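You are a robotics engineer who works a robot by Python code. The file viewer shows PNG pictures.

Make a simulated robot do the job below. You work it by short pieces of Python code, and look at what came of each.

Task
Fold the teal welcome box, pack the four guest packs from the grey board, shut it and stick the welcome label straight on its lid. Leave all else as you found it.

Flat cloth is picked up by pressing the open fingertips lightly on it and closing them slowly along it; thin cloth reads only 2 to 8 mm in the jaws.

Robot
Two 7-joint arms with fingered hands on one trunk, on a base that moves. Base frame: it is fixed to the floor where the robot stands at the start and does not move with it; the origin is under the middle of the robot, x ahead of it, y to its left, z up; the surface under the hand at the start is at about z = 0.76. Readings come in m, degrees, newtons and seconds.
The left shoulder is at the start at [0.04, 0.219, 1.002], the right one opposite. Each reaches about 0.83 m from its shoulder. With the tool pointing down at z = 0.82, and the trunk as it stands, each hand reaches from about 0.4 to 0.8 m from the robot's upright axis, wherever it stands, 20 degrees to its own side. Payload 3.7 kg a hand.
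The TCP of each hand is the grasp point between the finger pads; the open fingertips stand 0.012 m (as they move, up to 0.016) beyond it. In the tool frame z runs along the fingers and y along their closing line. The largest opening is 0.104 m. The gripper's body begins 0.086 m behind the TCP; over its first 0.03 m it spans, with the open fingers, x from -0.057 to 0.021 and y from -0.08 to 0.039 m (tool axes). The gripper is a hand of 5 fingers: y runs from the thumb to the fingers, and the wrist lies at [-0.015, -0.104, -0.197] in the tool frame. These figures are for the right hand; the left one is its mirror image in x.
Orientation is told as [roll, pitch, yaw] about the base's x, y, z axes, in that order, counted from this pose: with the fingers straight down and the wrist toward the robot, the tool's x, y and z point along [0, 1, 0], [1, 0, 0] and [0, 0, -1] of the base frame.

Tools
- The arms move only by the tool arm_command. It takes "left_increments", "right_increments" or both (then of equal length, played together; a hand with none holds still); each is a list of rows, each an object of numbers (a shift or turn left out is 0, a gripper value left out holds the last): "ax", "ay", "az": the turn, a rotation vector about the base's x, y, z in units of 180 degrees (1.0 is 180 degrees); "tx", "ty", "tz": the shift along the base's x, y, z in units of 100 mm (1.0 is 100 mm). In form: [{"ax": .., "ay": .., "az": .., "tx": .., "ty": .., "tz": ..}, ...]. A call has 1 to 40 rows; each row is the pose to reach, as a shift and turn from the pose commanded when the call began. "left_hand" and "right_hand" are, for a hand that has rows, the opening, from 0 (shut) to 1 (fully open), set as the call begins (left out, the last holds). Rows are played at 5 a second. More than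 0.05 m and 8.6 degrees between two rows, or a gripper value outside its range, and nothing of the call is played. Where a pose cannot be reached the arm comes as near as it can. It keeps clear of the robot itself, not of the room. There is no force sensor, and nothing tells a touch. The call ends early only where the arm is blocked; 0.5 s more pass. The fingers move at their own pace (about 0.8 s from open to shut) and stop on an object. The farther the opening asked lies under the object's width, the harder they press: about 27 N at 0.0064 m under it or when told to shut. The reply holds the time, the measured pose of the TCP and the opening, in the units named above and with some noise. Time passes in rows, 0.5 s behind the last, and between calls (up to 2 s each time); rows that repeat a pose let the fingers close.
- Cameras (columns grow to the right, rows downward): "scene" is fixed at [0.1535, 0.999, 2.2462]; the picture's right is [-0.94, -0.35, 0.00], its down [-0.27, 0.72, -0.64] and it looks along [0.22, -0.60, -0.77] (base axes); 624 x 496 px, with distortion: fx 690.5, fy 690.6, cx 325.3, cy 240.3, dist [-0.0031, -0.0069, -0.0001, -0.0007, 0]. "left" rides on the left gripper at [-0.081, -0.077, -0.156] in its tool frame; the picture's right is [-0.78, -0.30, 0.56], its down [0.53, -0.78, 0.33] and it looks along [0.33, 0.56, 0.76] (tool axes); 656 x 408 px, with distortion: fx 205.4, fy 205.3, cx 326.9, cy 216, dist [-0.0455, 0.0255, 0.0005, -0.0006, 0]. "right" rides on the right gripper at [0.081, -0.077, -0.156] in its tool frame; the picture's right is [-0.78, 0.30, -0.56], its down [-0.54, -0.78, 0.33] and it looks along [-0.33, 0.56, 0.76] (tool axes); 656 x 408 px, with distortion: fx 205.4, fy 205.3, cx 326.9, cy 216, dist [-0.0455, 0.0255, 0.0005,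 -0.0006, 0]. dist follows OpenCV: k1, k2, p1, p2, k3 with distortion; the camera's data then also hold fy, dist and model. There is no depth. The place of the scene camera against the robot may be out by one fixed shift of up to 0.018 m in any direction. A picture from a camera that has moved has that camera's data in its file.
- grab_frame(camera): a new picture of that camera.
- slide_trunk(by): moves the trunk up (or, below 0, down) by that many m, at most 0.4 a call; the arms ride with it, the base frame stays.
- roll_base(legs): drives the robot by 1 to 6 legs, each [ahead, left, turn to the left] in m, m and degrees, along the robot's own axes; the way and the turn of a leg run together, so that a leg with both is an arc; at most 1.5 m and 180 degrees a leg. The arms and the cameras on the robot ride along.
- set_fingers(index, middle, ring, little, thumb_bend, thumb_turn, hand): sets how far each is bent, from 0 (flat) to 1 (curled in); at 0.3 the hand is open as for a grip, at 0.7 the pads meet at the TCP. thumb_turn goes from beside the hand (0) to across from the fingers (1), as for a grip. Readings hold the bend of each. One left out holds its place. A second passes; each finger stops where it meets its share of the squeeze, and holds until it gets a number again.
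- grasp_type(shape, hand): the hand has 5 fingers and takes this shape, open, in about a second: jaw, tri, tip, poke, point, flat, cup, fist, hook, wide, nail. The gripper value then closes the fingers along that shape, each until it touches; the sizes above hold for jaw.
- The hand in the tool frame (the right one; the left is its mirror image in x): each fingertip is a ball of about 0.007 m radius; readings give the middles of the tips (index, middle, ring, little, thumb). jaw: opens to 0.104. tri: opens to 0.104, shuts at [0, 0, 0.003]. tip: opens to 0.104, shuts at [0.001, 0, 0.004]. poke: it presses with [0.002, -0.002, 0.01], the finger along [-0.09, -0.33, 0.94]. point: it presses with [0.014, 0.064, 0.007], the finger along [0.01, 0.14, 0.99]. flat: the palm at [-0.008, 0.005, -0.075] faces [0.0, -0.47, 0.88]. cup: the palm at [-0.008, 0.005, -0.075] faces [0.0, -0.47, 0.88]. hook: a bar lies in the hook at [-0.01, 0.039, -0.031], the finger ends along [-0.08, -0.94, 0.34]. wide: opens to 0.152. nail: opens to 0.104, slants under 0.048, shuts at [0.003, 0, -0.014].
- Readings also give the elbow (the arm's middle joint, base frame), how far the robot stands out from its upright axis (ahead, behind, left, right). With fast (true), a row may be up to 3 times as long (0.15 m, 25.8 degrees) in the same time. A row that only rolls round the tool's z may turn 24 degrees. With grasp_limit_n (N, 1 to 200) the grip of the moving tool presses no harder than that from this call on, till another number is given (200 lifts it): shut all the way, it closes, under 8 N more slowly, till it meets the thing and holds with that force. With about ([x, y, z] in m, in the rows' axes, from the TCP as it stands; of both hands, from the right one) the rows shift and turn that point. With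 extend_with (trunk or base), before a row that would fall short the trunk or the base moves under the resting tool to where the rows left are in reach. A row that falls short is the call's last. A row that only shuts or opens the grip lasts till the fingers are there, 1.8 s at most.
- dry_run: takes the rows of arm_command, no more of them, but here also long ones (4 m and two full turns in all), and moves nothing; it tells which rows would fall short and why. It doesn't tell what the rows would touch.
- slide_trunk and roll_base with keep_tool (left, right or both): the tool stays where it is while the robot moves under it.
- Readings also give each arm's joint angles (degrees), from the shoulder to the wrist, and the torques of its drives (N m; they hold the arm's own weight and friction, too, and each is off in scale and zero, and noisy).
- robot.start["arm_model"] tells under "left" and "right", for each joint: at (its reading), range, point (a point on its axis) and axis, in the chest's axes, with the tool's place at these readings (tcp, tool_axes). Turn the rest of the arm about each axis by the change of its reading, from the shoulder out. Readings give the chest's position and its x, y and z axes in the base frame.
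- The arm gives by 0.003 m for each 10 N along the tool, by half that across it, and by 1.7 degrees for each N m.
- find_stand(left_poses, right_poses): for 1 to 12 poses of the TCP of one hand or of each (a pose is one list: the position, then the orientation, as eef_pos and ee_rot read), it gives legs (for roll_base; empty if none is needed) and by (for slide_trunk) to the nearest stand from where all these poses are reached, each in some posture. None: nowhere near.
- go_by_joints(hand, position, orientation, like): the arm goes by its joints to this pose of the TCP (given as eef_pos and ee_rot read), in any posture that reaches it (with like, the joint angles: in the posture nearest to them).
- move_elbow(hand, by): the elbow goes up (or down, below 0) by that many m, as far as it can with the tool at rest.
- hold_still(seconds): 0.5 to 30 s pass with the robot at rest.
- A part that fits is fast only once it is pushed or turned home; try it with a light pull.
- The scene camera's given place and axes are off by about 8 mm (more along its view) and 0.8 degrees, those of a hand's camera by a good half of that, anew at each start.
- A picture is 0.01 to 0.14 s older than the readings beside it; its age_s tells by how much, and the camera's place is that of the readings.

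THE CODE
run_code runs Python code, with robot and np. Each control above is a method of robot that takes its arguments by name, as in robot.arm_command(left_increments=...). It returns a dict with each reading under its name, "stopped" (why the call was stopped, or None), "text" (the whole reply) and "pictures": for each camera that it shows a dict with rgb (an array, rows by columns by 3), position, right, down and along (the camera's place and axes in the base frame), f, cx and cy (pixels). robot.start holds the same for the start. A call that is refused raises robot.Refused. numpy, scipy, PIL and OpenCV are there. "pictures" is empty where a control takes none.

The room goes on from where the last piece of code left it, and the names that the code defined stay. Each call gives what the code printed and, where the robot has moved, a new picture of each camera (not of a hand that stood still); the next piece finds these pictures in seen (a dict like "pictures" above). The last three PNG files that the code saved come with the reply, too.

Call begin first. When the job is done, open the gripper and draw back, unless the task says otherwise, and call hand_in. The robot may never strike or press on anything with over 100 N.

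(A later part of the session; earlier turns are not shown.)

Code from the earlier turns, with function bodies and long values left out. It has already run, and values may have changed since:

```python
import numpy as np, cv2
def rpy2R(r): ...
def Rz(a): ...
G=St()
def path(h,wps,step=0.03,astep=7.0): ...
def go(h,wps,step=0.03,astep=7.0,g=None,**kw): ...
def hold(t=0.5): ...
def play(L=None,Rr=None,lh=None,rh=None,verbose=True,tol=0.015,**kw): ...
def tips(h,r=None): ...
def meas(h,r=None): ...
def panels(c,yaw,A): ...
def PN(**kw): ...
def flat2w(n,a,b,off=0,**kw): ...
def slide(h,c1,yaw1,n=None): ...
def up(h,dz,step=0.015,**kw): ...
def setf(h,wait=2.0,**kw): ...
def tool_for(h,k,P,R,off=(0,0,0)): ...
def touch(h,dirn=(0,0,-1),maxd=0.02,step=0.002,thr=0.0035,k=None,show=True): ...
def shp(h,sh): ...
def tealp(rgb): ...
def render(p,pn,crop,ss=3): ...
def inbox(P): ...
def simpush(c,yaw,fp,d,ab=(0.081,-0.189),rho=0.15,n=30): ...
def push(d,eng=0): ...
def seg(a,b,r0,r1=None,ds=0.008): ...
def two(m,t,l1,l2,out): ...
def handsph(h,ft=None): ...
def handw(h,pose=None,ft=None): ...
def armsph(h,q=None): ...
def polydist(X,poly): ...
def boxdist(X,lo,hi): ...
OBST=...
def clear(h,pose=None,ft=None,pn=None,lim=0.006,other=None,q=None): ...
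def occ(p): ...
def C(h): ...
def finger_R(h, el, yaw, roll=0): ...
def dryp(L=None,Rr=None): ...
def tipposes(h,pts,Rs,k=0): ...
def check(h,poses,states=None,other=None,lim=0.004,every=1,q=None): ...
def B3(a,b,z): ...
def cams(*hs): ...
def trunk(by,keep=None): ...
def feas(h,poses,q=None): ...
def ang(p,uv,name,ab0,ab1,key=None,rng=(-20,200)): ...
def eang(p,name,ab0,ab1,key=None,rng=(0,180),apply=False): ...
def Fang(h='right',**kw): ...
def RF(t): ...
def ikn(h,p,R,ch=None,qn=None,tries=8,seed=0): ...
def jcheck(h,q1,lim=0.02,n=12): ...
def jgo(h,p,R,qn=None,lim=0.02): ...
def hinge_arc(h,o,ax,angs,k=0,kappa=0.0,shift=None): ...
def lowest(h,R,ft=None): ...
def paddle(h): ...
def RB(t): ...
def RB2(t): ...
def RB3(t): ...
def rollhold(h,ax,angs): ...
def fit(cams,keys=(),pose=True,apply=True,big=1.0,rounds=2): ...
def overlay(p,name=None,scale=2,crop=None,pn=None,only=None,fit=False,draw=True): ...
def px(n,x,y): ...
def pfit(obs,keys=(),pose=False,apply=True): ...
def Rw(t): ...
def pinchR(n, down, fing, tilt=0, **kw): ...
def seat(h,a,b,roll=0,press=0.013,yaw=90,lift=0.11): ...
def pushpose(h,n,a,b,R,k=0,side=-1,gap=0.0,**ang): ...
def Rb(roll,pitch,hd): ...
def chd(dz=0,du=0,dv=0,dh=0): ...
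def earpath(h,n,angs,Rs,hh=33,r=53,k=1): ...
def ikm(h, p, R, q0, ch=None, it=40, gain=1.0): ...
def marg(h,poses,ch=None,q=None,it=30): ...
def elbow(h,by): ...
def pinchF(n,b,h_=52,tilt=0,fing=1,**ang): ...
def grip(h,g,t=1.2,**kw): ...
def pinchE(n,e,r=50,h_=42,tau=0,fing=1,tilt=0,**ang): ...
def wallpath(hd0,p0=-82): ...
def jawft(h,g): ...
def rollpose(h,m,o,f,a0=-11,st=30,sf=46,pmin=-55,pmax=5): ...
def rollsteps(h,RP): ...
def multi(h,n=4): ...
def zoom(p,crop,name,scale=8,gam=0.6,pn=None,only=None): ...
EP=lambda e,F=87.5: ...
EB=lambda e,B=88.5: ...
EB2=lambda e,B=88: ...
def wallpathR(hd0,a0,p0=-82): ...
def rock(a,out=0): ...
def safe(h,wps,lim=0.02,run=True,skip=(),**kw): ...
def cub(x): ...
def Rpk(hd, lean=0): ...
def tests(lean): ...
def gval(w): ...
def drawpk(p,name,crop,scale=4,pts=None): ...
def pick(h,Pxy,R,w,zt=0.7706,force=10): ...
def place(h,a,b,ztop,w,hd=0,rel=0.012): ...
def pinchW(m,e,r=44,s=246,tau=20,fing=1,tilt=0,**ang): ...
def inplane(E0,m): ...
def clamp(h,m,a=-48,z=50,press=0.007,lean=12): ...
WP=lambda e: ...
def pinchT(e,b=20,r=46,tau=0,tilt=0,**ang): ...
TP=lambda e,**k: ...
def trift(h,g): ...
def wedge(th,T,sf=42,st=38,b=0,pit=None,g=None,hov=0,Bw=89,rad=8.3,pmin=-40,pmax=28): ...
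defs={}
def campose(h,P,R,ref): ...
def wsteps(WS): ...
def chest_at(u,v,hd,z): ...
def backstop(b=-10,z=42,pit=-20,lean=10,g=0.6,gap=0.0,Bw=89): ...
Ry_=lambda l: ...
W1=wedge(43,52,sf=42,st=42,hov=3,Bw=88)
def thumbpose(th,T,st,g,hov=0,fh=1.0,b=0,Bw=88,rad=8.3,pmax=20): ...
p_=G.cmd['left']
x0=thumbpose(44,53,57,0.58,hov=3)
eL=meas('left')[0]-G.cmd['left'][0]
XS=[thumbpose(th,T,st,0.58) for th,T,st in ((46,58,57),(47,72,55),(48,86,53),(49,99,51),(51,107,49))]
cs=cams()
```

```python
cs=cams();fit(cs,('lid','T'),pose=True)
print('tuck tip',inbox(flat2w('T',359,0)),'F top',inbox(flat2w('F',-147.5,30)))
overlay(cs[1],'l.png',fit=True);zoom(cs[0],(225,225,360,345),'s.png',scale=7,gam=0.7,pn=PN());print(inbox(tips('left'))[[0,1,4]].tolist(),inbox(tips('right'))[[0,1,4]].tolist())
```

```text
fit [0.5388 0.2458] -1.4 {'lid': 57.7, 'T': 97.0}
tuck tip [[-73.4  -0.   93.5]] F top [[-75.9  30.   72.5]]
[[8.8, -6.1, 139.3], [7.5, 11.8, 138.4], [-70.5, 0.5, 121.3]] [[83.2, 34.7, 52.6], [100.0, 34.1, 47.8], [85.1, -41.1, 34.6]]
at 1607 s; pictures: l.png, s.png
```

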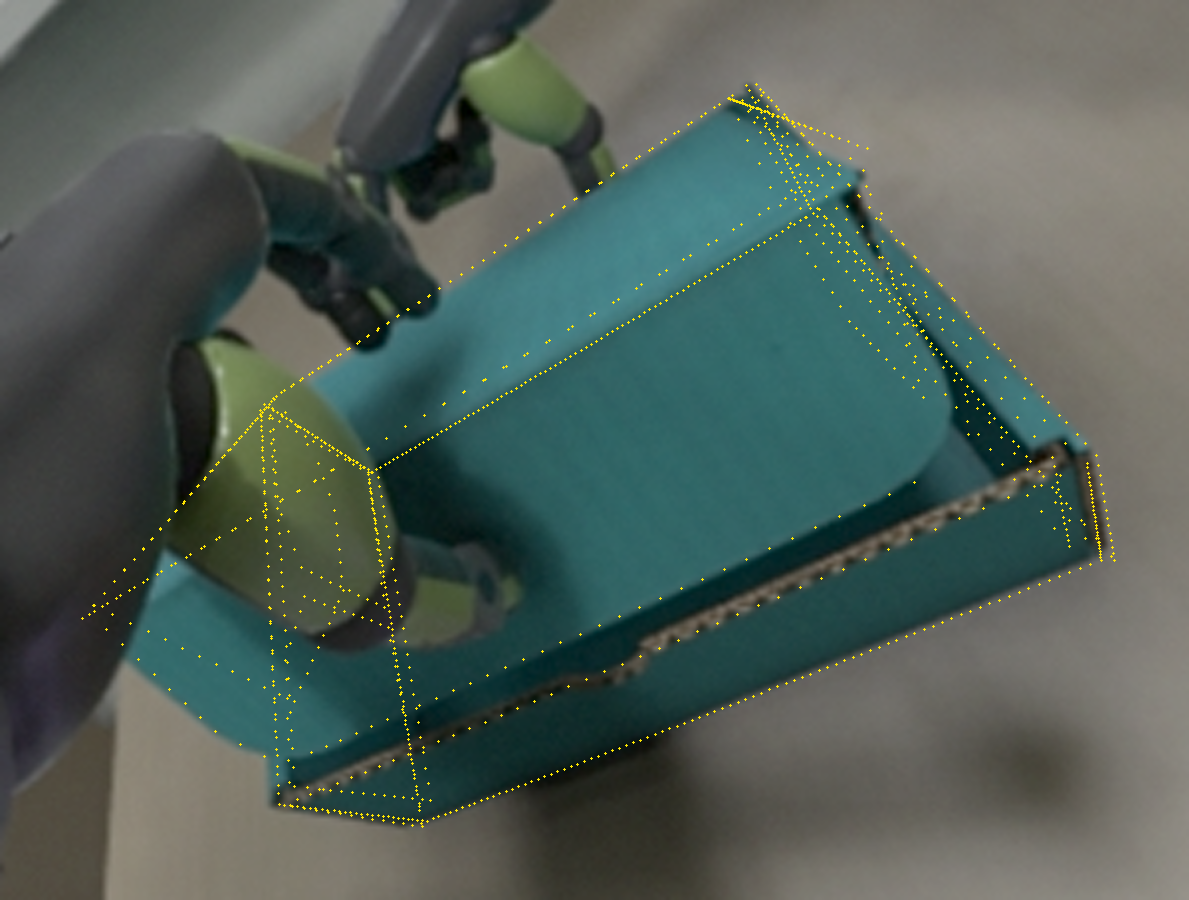

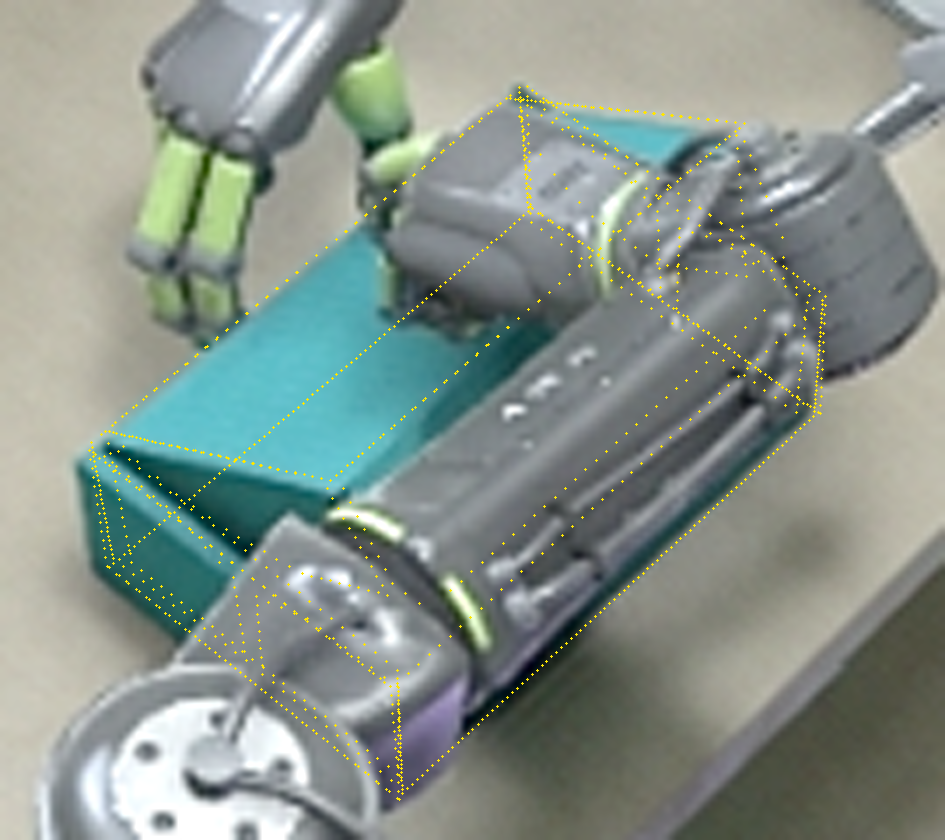

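```python
XS=[thumbpose(th,T,st,0.58,fh=0.5,Bw=88.5) for th,T,st in ((56,106,41),(57.5,109,41),(60.5,109,41),(64,109,41))]
for x in XS:print(inbox(x[0][0])[0],x[2])
print(inbox(G.cmd['left'][0]))
play(L=[(x[0][0]-eL*[1,0,0.5],x[0][1]) for x in XS])
cs=cams();print(inbox(tips('left'))[[0,1,4]].tolist())
G.A.update(lid=65,T=103);fit(cs[1:],('lid','T'),pose=True)
print('tuck tip',inbox(flat2w('T',359,0)))
overlay(cs[1],'l.png',fit=True,draw=False);overlay(cs[1],'m.png',fit=True)
```

```text
[-26.8  -0.  125.5] -9.0
[-26.2  -0.  121.8] -10.5
[-28.6   0.  116.4] -13.5
[-31.1   0.  109.9] -17.0
[[-26.7   0.1 132.3]]
left [0.5066 0.2475 0.873 ] rpy [ -0.2 -16.9  -1.6] err [-2.6  0.9  1.1] [-0.2  0.1 -0.3] op 0.0585 j [ 94   7 -99 112  36 -85  98]
[[5.5, -7.5, 117.5], [4.7, 10.4, 116.5], [-67.2, 2.0, 98.1]]
fit [0.5384 0.2457] -1.1 {'lid': 67.5, 'T': 102.6}
tuck tip [[-68.4  -0.   66.2]]
at 1609 s; pictures: scene, left, l.png, m.png
```

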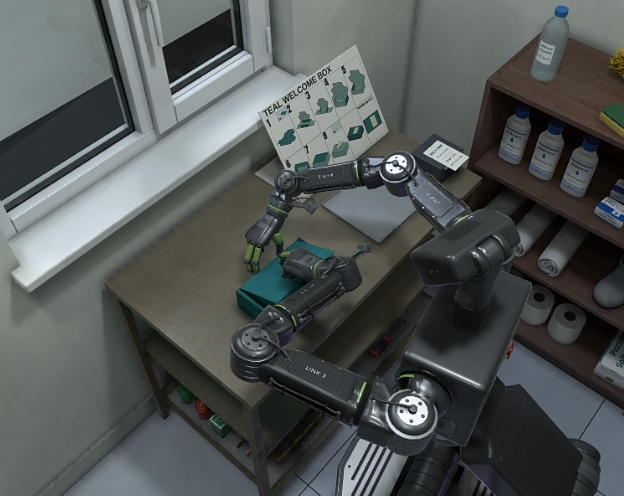

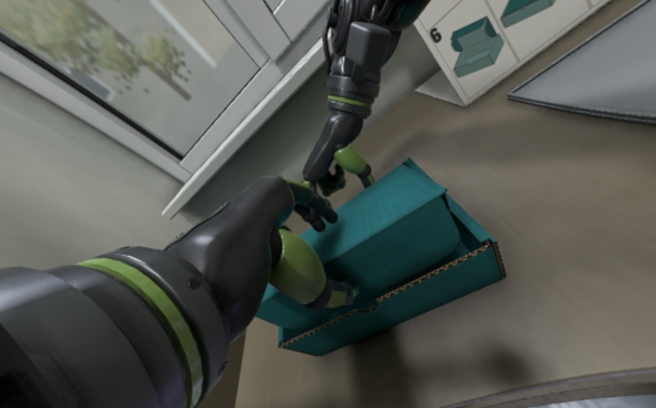

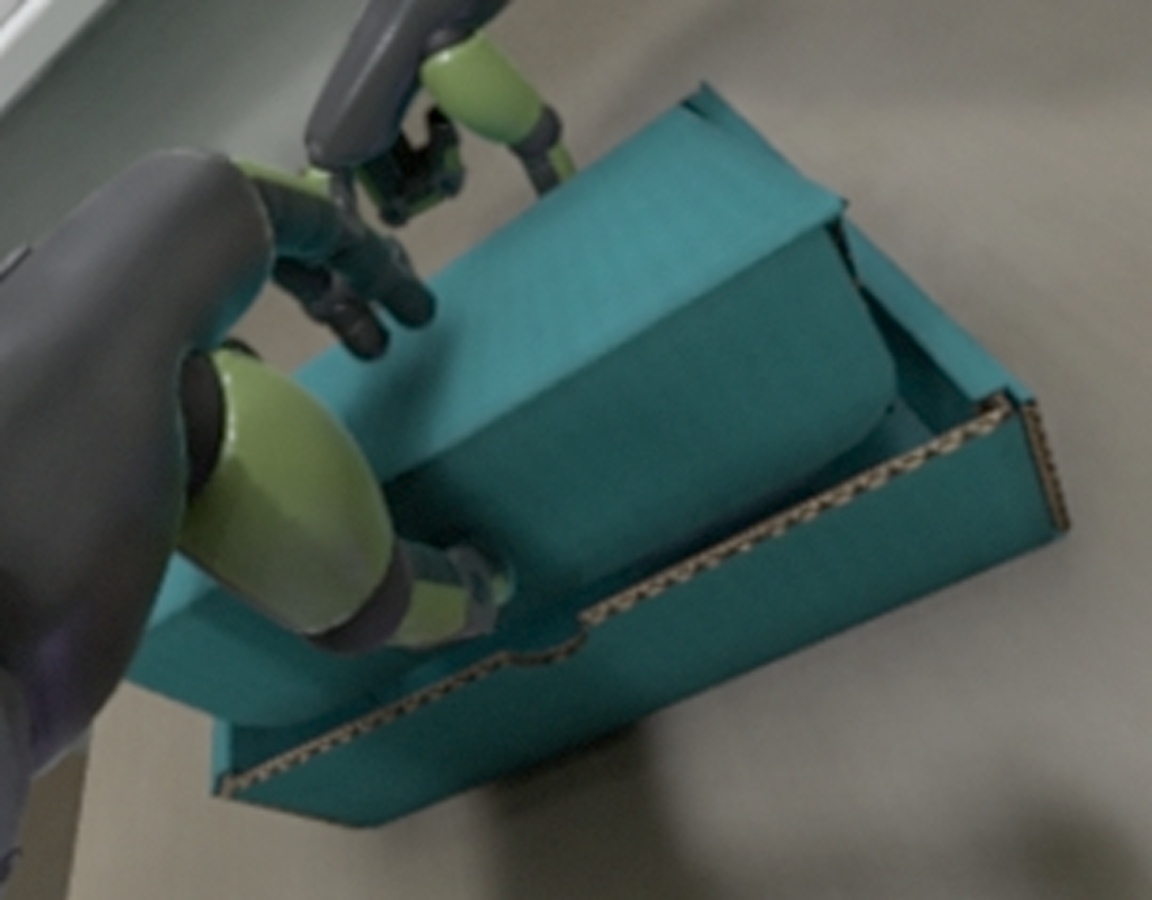

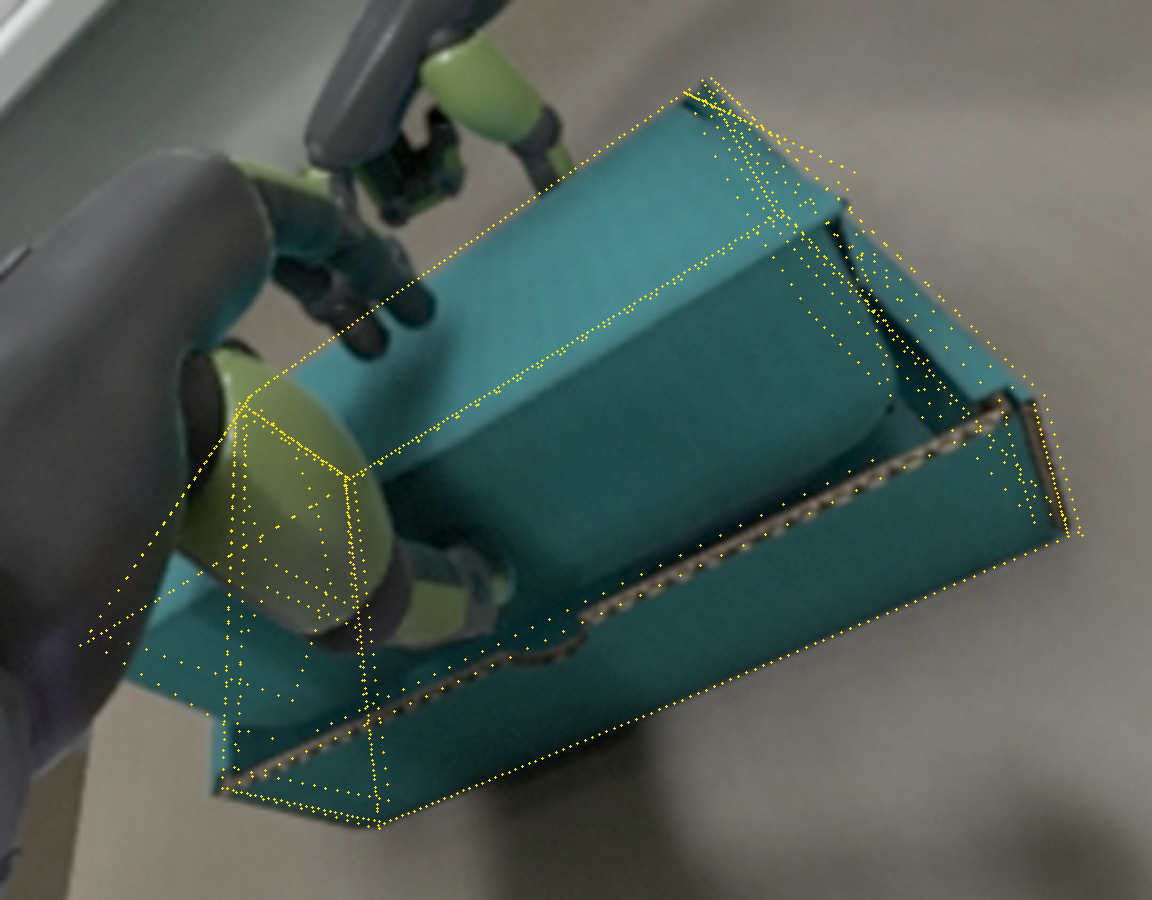

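```python
XS=[thumbpose(th,T,st,0.58,fh=0.0,Bw=88.5) for th,T,st in ((66.5,107,41),(69,104,40))]
pn=PN(**XS[-1][3]);Fl=pn['lid'][1];f=trift('left',0.58)[0]@XS[-1][0][1].T+XS[-1][0][0];sf0=291.5-((f-Fl[1])@Fl[0][:,0])*1000;print(sf0,XS[-1][2])
def Tw(th): return 180-np.degrees(np.arcsin((150.5-144*np.sin(np.radians(th)))/67.5))-th
YS=[wedge(th,Tw(th),sf=sf,pit=p,g=0.58,Bw=88.5) for th,sf,p in ((71,sf0-5,-13),(73,sf0-10,-5),(76,sf0-13,2),(79,sf0-15,6),(82,sf0-16,8))]
for x in XS+YS:print(x[3],inbox(x[0][0])[0],clear('left',x[0],ft=trift('left',0.58),pn=PN(**x[3]),lim=0.008))
play(L=[(x[0][0]-eL*[1,0,0.5],x[0][1]) for x in XS+YS])
cs=cams();print(inbox(tips('left'))[[0,1,4]].tolist())
G.A.update(YS[-1][3])
overlay(cs[1],'l.png',fit=True,draw=False)
```

```text
58.697386233939284 -20.5
{'B': 88.5, 'lid': 68.0, 'T': 107} [-33.9  -0.  105.4] {'lid:middletip': 0, 'lid:middle': 7, 'lid:indextip': 0, 'lid:index': 7, 'T:thumb': 4, 'T:thumbtip': -1}
{'B': 88.5, 'lid': 70.5, 'T': 104} [-36.9  -0.  101.6] {'F:thumbtip': 4, 'lid:middletip': 0, 'lid:middle': 7, 'lid:indextip': 0, 'lid:index': 7, 'T:thumb': 4, 'T:thumbtip': -1}
{'B': 88.5, 'lid': 72.5, 'T': np.float64(96.72973275314837)} [-43.9   0.  105.3] {'lid:middletip': 0, 'lid:middle': 7, 'lid:indextip': 0, 'lid:index': 7, 'T:thumbtip': 5}
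{'B': 88.5, 'lid': 74.5, 'T': np.float64(96.07564587677766)} [-50.2  -0.  109. ] {'lid:middletip': 0, 'lid:middle': 8, 'lid:indextip': 0, 'lid:index': 8}
{'B': 88.5, 'lid': 77.5, 'T': np.float64(94.81252383077191)} [-54.4   0.  109.6] {'lid:middletip': 0, 'lid:middle': 8, 'lid:indextip': 0, 'lid:index': 8}
{'B': 88.5, 'lid': 80.5, 'T': np.float64(93.21295010012042)} [-57.5  -0.  107.6] {'lid:middletip': 0, 'lid:middle': 7, 'lid:indextip': 0, 'lid:index': 8}
{'B': 88.5, 'lid': 83.5, 'T': np.float64(91.27767282616117)} [-59.5   0.  103.9] {'lid:middletip': 0, 'lid:middle': 7, 'lid:indextip': 0, 'lid:index': 7}
left [0.4806 0.2504 0.8678] rpy [ 0.2  8.  -1.1] err [0.2 3.5 1.9] [ 0.2 -0.  -0. ] op 0.0612 j [ 94   6 -91 100  66 -84  82]
[[-21.8, -5.1, 95.3], [-21.7, 13.2, 95.3], [-96.3, 2.6, 107.4]]
at 1610 s; pictures: scene, right, left, l.png
```

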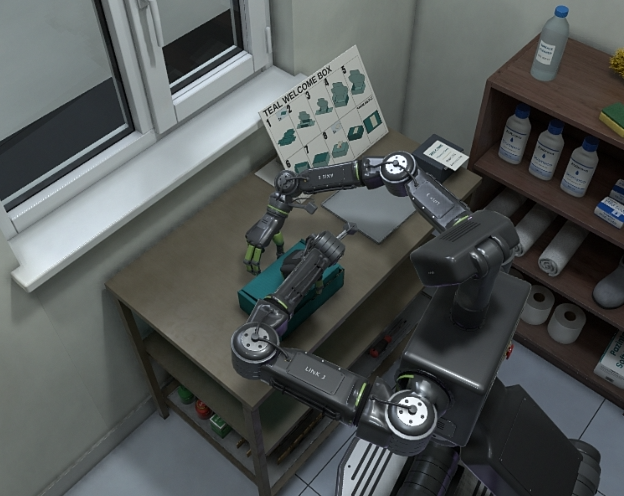

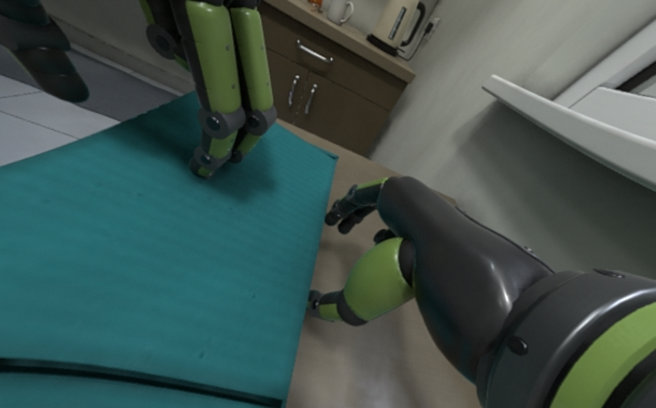

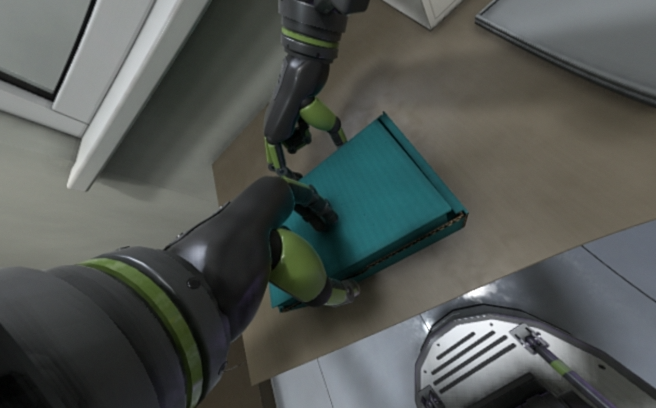

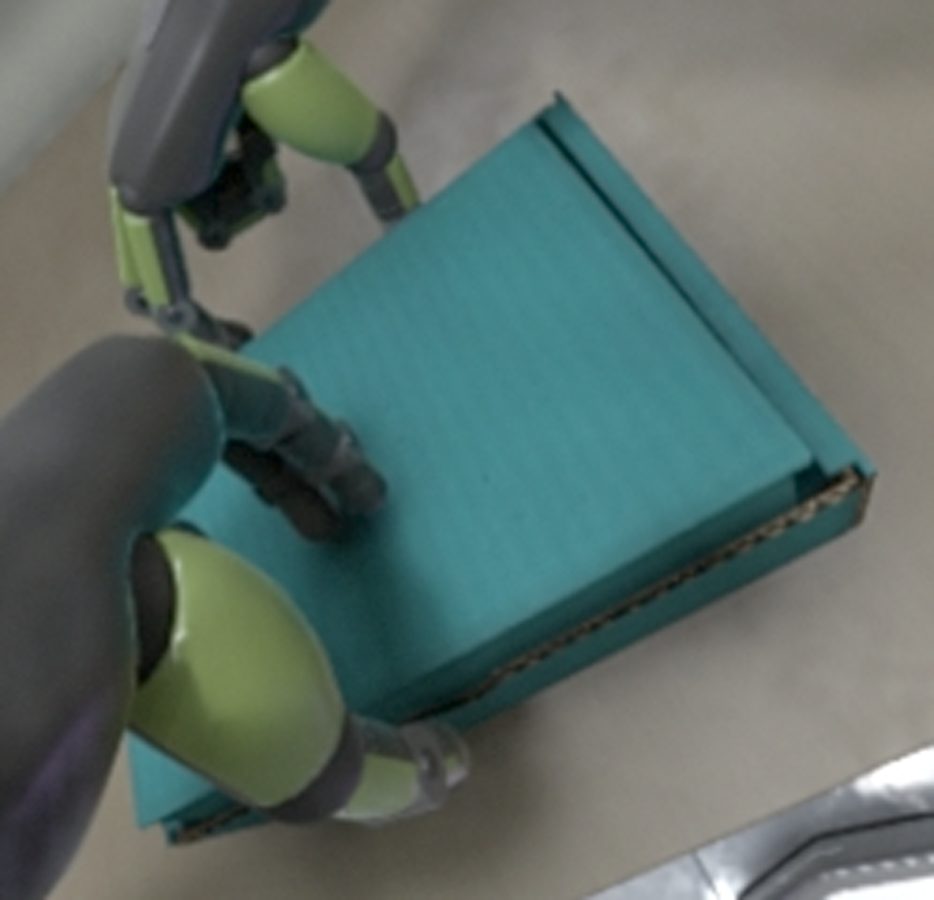

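```python
for k in range(5):
    up('left',-0.004,step=0.002)
    print(inbox(tips('left'))[[0,1]].tolist(),G.last['left_joint torques'][:4])
    if meas('left')[0][2]-G.cmd['left'][0][2]>0.005:break
hold(8)
cs=cams()
overlay(cs[1],'l.png',fit=True,draw=False);overlay(cs[2],'r.png',scale=1.5,draw=False)
```

```text
left [0.481  0.251  0.8627] rpy [ 0.2  7.9 -1.1] err [0.6 4.1 0.8] [ 0.2 -0.1 -0. ] op 0.06 j [ 94   6 -91 100  65 -84  82]
[[-21.4, -4.4, 90.2], [-23.3, 12.7, 91.2]] [14.43, 1.05, 4.51, 1.04]
left [0.4796 0.2527 0.8591] rpy [ 0.1  7.9 -1.1] err [-0.8  5.8  1.2] [ 0.1 -0.1  0. ] op 0.0615 j [ 94   7 -92 100  64 -84  83]
[[-22.8, -2.8, 86.6], [-21.9, 14.8, 87.0]] [13.95, 0.88, 4.41, 1.3]
left [0.4814 0.251  0.8561] rpy [ 0.2  8.  -1.1] err [0.9 4.1 2.2] [ 0.2 -0.  -0. ] op 0.0611 j [ 93   6 -92 100  64 -84  83]
[[-21.0, -4.5, 83.6], [-20.1, 13.1, 84.0]] [14.59, 0.85, 4.8, 0.97]
left [0.4804 0.251  0.8502] rpy [ 0.1  7.9 -1.1] err [-0.   4.1  0.3] [ 0.1 -0.1  0. ] op 0.0611 j [ 93   6 -92 100  63 -84  83]
[[-22.0, -4.4, 77.7], [-21.1, 13.2, 78.1]] [13.5, 0.5, 4.41, 1.01]
left [0.4812 0.2504 0.8494] rpy [-0.1  7.5 -1. ] err [0.7 3.5 3.5] [-0.1 -0.5  0.1] op 0.0611 j [ 93   7 -92 100  63 -83  83]
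[[-21.1, -5.0, 77.2], [-20.9, 12.7, 78.0]] [12.37, 0.42, 3.46, 1.64]
at 1623 s; pictures: scene, left, l.png, r.png
```

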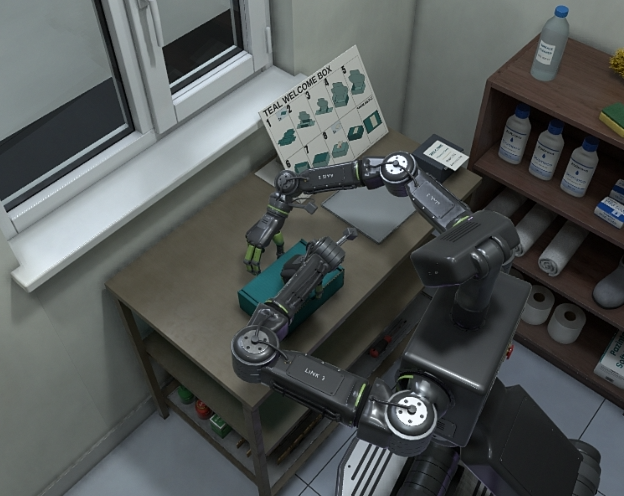

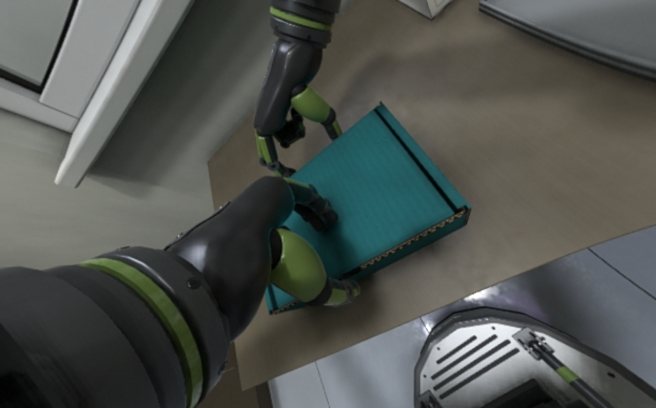

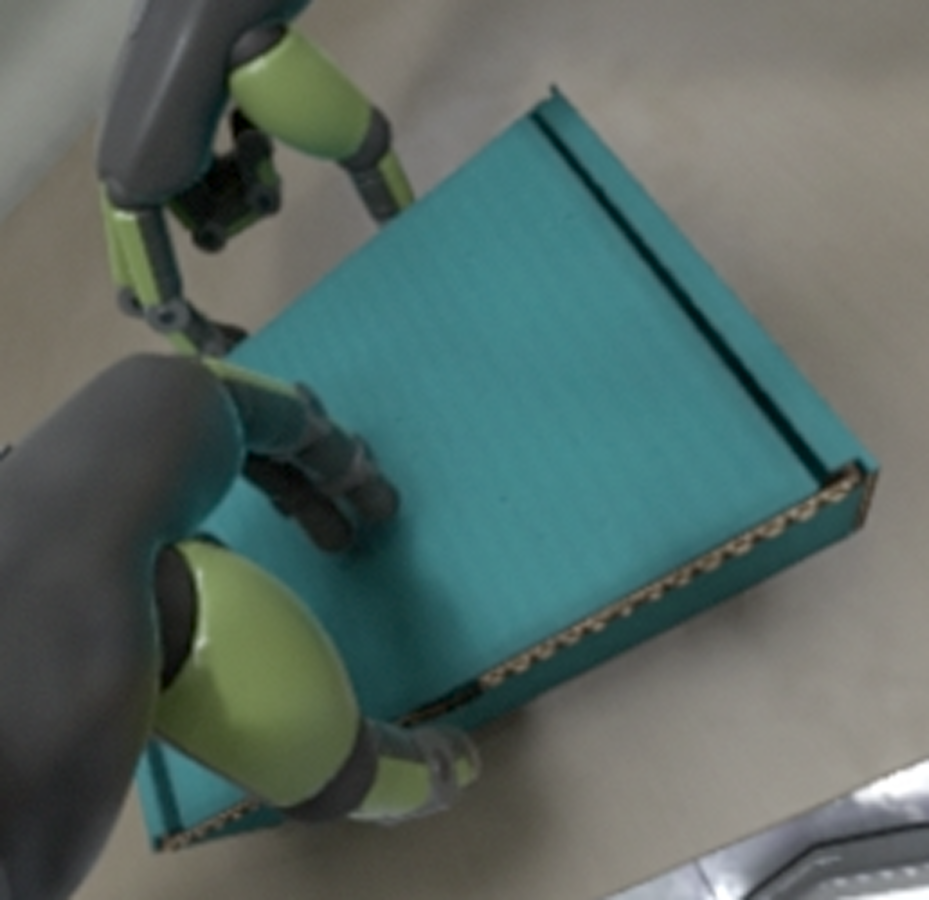

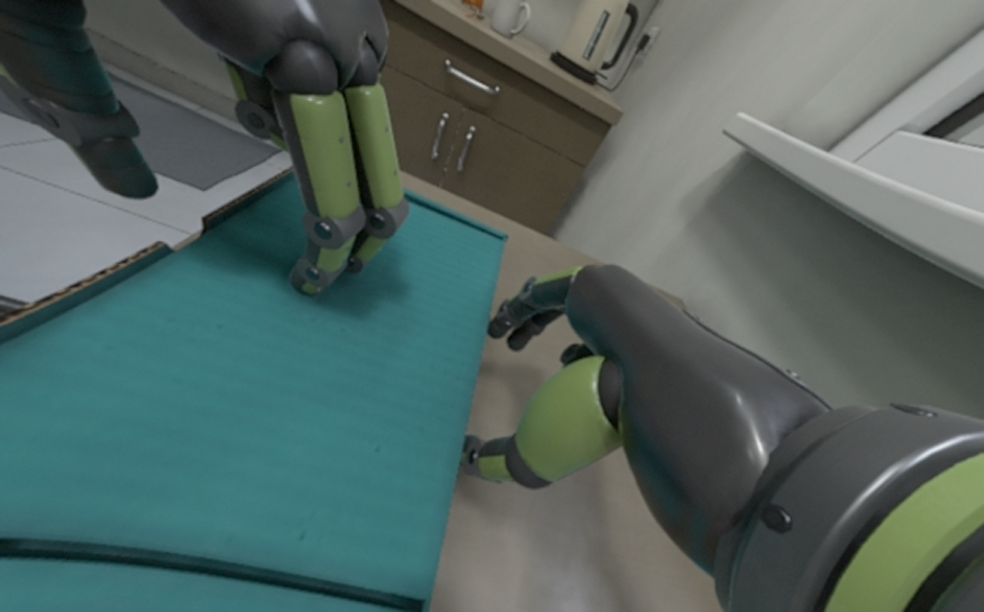

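```python
p_down=multi('right')
up('left',0.012,step=0.003);up('left',0.06,step=0.015)
hold(1.0);pa=multi('right');hold(10);pb=multi('right')
G.A.update(lid=91,T=86)
cs=cams();fit([pb,cs[1]],('lid',),pose=True)
overlay(pa,'a.png',scale=1.5,draw=False);overlay(pb,'r.png',scale=1.5);overlay(cs[1],'l.png',fit=True,draw=False)
```

```text
left [0.4794 0.2496 0.8587] rpy [ 0.2  8.  -1.1] err [-1.   2.7  0.8] [ 0.2 -0.  -0. ] op 0.0615 j [ 93   6 -91 100  64 -84  83]
left [0.4789 0.252  0.9198] rpy [ 0.1  8.  -1. ] err [-1.6  5.1  1.9] [ 0.1 -0.   0.1] op 0.0615 j [ 98   7 -86  99  70 -88  80]
fit [0.5346 0.2466] -3.4 {'lid': 89.6}
at 1637 s; pictures: scene, left, a.png, r.png, l.png
```

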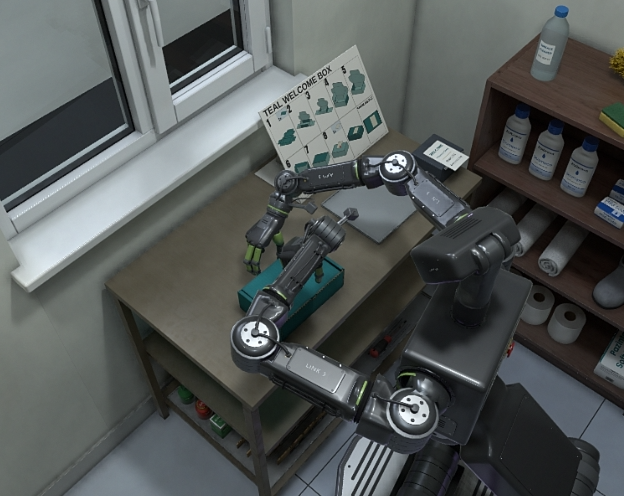

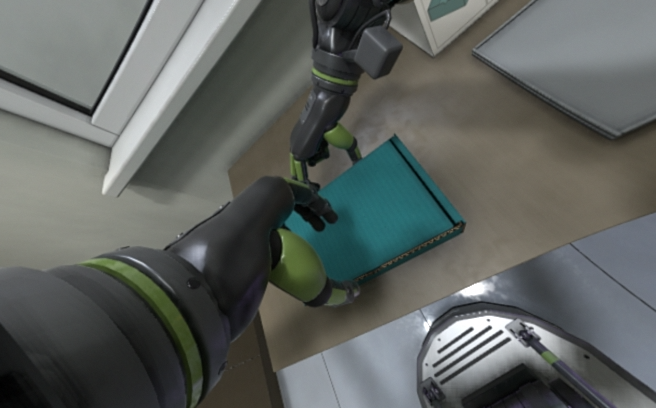

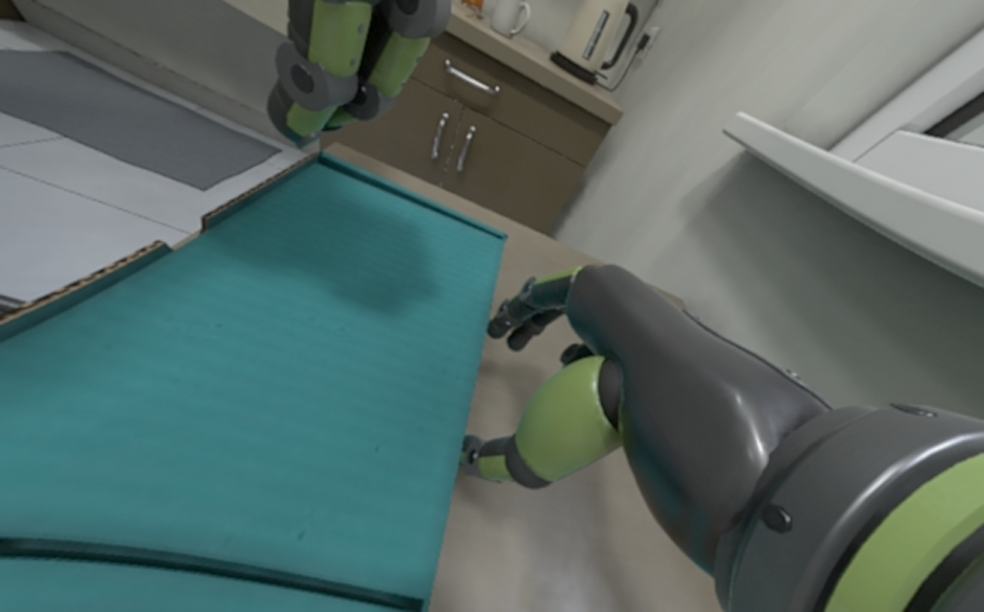

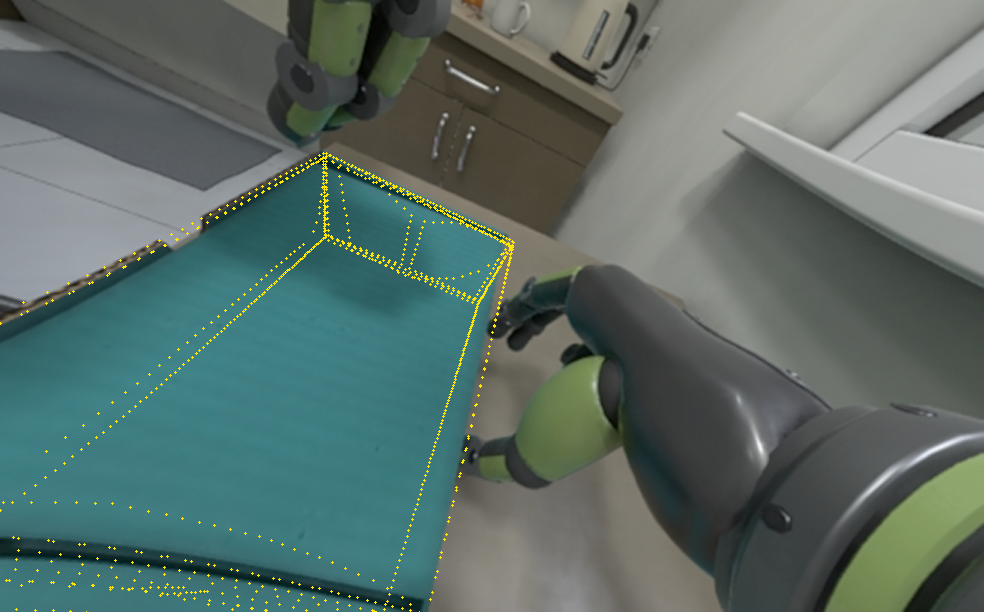

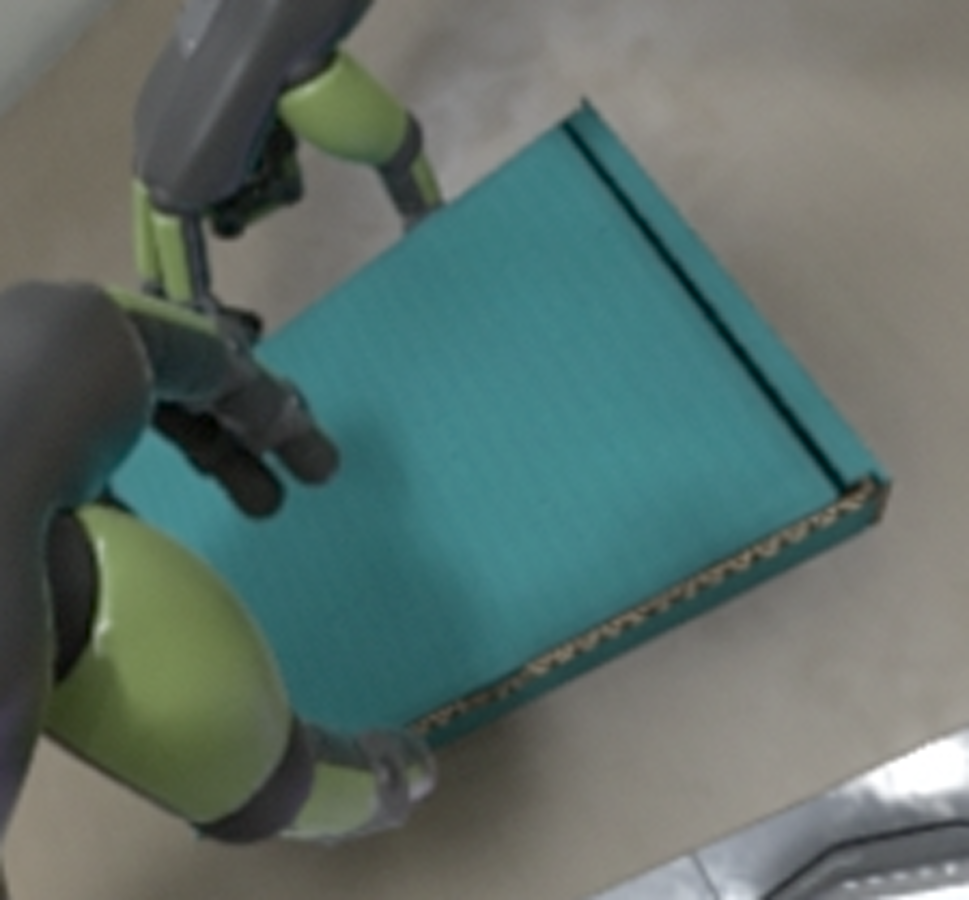

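```python
G.c=np.array([0.535,0.2465]);G.yaw=-1.5;G.A.update(lid=93.5,T=86)
p_=G.cmd['right']
safe('right',[(p_[0]+[0.01,0,0.003],p_[1],0.006),(B3(105,-25,115),Ry_(6)@Rb(0,-12,85)),(B3(60,-130,160),Rb(0,-10,65)),(B3(20,-170,170),Rb(0,0,50))],lim=0.006)
safe('left',[(B3(-20,130,200),Rb(0,8,-25))],lim=0.01)
cs=[C('scene'),multi('left'),multi('right')];fit(cs[1:],(),pose=True)
overlay(cs[1],'l.png',fit=True,only=('F','B','oL','oR','lid'));overlay(cs[2],'r.png',fit=True,only=('F','B','oL','oR','lid'));overlay(cs[0],'s.png',fit=True,only=('F','B','oL','oR','lid'))
```

```text
safe: 0.0104 {'B:indextip': 5, 'B:thumb': 5, 'lid:thumb': 5}
Traceback (most recent call last):
  File "code201", line 3, in <module>
    safe('right',[(p_[0]+[0.01,0,0.003],p_[1],0.006),(B3(105,-25,115),Ry_(6)@Rb(0,-12,85)),(B3(60,-130,160),Rb(0,-10,65)),(B3(20,-170,170),Rb(0,0,50))],lim=0.006)
    ~~~~^^^^^^^^^^^^^^^^^^^^^^^^^^^^^^^^^^^^^^^^^^^^^^^^^^^^^^^^^^^^^^^^^^^^^^^^^^^^^^^^^^^^^^^^^^^^^^^^^^^^^^^^^^^^^^^^^^^^^^^^^^^^^^^^^^^^^^^^^^^^^^^^^^^^^^^^^^
  File "code139", line 11, in safe
    assert w<0.002 and (not worst or min(worst.values())>1)
           ^^^^^^^^^^^^^^^^^^^^^^^^^^^^^^^^^^^^^^^^^^^^^^^^
AssertionError
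at 1637 s; pictures: none, as the robot has not moved
```

```python
wps=[(p_[0]+[0.01,0,0.003],p_[1],0.006),(B3(110,-20,80),Ry_(8)@Rb(0,-12,90)),(B3(100,-90,125),Rb(0,-14,84)),(B3(40,-170,140),Rb(0,-15,72)),(B3(-10,-170,160),Rb(0,-5,60))]
print(dryp(Rr=path('right',wps)),marg('right',[w[:2] for w in wps])[:2])
safe('right',wps,lim=0.006)
safe('left',[(B3(-20,130,200),Rb(0,8,-25))],lim=0.01)
cs=[C('scene'),multi('left'),multi('right')];fit(cs[1:],(),pose=True)
ON=('F','B','oL','oR','lid')
overlay(cs[1],'l.png',fit=True,only=ON);overlay(cs[2],'r.png',fit=True,only=ON);overlay(cs[0],'s.png',fit=True,only=ON)
```

```text
DRY ['every row is in reach']
True (0.0, 4)
safe: 0.0003 {'B:indextip': 5, 'B:thumb': 5, 'lid:thumb': 5}
right [0.522  0.0791 0.9238] rpy [ 0.1 -5.3 58.3] err [1.4 2.3 0.8] [ 0.3 -0.1 -0.2] op 0.0614 j [ 130   77 -126  117  -73   47  167]
left [0.5161 0.3796 0.9636] rpy [  0.    8.  -26.7] err [-2.4  2.6  0.6] [ 0.  -0.  -0.2] op 0.0614 j [ 96  28 -79  97  82 -78  31]
fit [0.5338 0.2473] -1.2 {}
at 1642 s; pictures: scene, right, left, l.png, r.png, s.png
```

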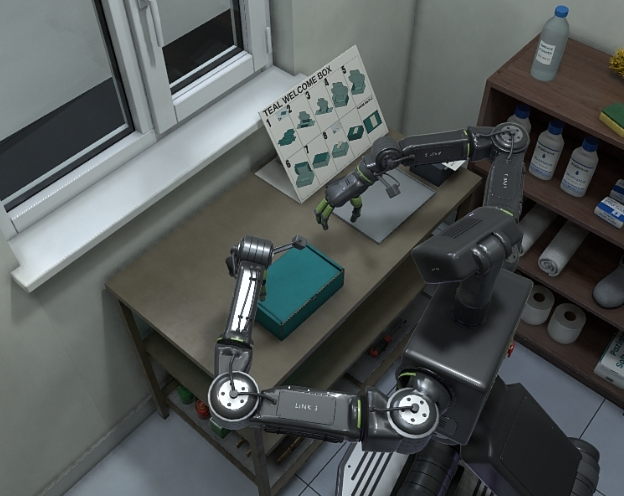

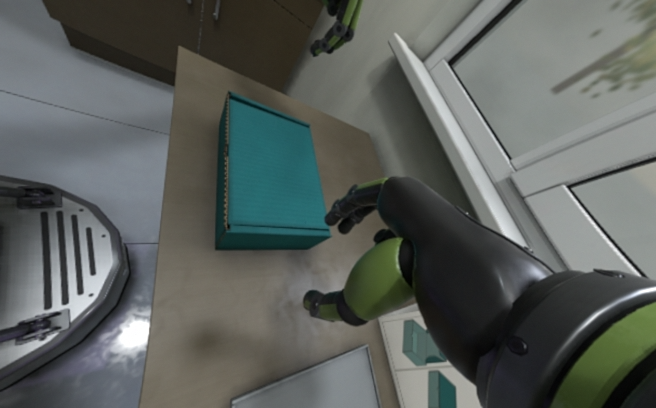

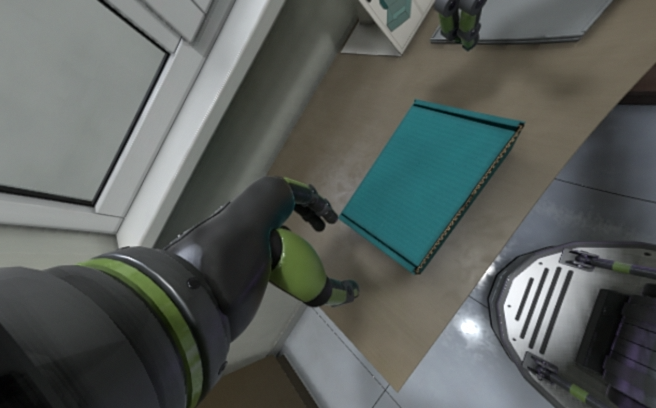

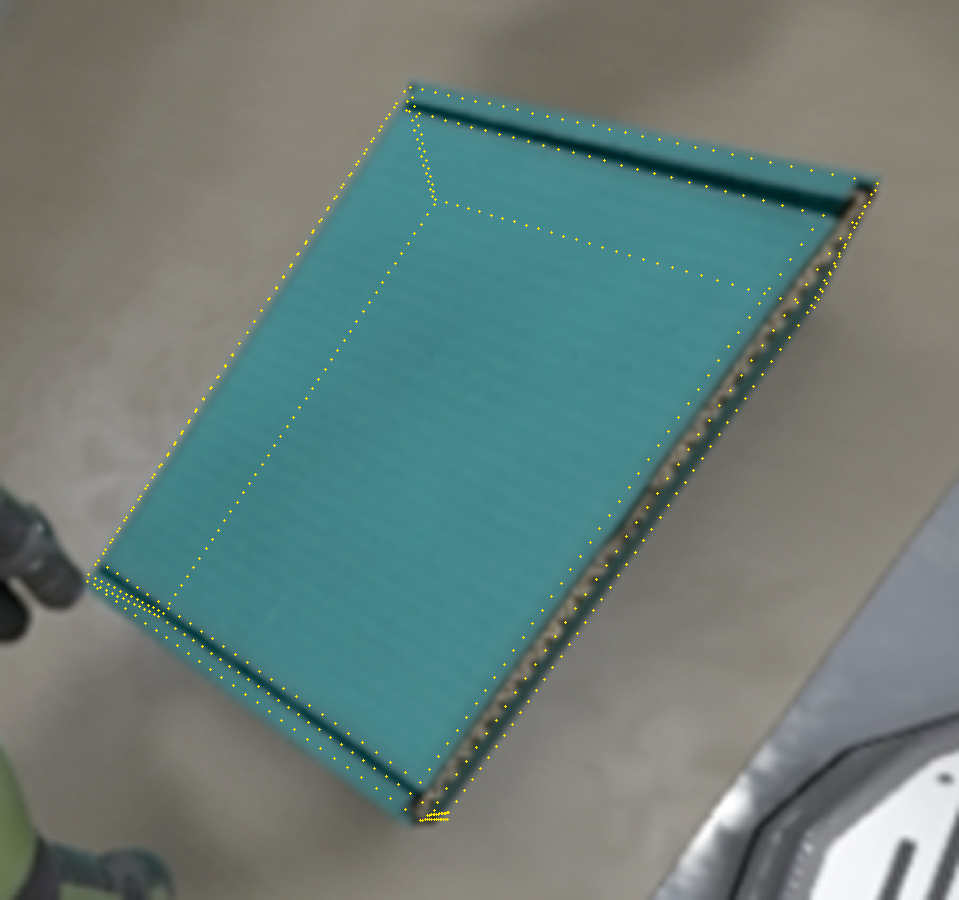

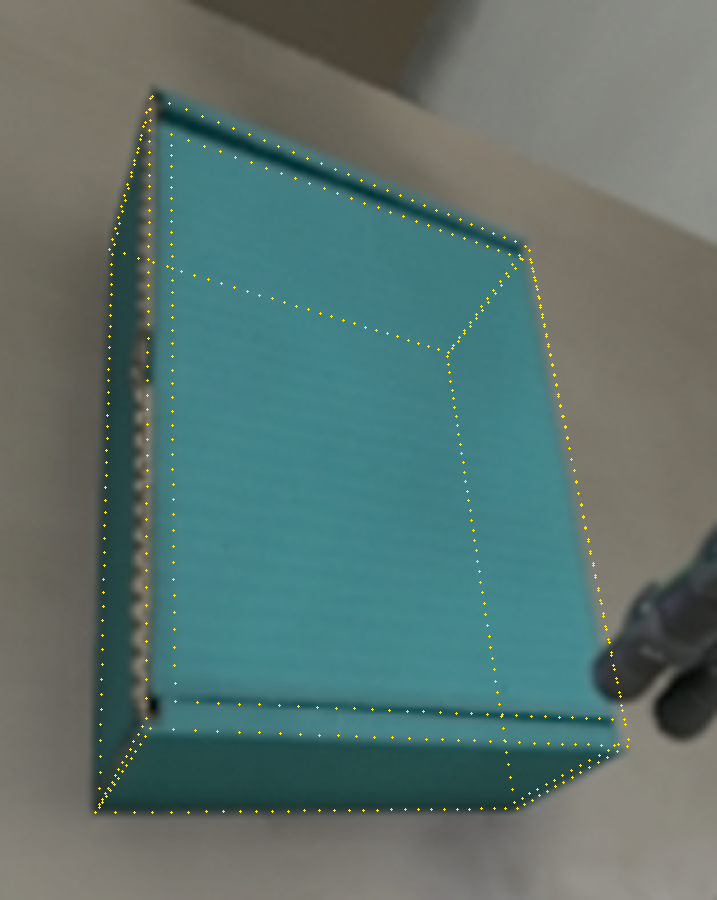

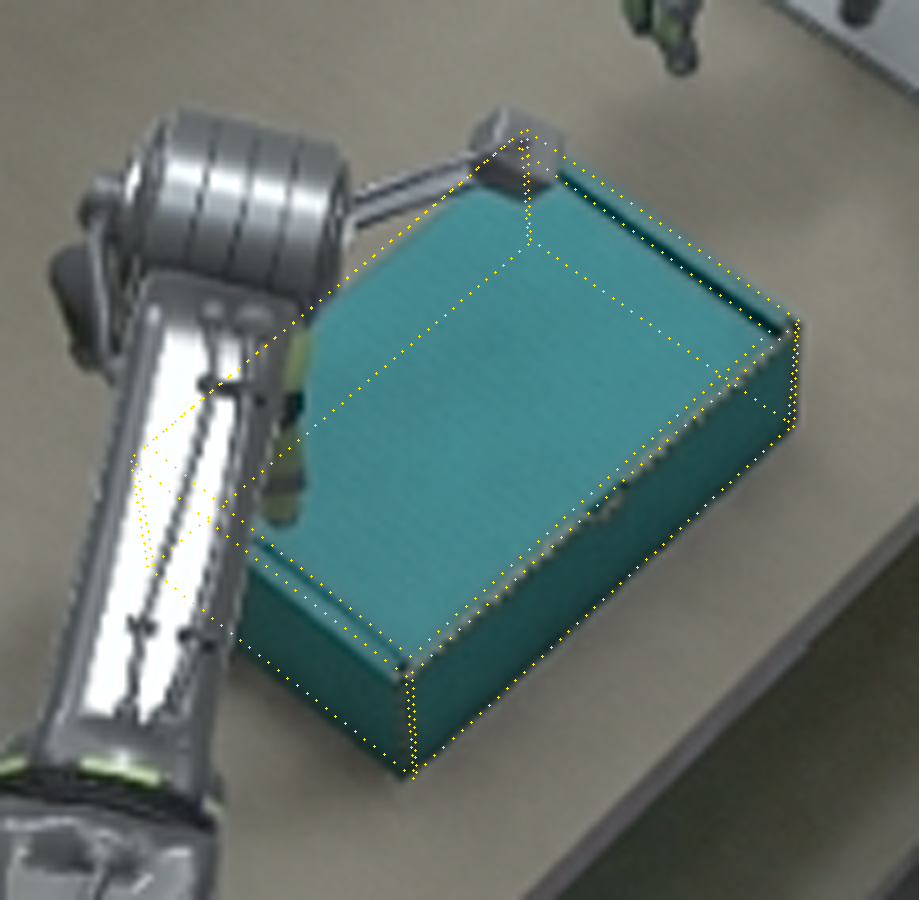

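```python
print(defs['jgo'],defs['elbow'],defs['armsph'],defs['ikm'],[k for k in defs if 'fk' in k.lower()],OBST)
q0=np.array(G.last['right_joint angles'])
Pt_=(np.array([0.47,0.03,0.98]),rpy2R([0,-25,45]))
q1,e=ikm('right',Pt_[0],Pt_[1],np.array([60,45,-65,110,70,-50,0.]));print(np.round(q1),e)
```

```text
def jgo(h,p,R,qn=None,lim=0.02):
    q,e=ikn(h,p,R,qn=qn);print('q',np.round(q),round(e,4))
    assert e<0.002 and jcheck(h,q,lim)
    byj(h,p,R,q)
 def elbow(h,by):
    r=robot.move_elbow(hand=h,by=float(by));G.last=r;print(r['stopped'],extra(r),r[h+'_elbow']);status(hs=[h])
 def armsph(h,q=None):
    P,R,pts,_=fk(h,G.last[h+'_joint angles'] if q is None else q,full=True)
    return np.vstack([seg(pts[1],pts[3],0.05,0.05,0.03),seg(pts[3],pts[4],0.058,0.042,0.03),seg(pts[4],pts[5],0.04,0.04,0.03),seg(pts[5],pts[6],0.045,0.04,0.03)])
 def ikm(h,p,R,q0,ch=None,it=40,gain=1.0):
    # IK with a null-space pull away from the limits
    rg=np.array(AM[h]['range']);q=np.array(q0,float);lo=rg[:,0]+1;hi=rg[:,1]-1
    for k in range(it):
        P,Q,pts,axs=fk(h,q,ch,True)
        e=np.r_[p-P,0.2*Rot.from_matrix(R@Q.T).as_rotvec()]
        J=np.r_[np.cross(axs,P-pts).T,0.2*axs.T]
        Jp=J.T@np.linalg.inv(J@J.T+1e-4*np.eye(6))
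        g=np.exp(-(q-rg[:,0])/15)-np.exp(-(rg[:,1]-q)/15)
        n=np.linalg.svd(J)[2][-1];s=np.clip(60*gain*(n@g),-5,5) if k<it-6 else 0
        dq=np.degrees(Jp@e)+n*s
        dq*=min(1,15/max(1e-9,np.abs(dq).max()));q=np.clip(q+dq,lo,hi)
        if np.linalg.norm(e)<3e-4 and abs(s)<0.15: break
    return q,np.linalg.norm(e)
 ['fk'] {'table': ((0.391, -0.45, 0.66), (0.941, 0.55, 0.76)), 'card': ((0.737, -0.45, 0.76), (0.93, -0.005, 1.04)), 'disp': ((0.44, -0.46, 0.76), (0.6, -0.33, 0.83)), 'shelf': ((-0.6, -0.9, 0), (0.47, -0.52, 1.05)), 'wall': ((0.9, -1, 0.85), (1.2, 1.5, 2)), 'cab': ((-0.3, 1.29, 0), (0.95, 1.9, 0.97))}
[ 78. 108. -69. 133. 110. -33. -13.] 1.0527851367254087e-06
at 1642 s; pictures: none, as the robot has not moved
```

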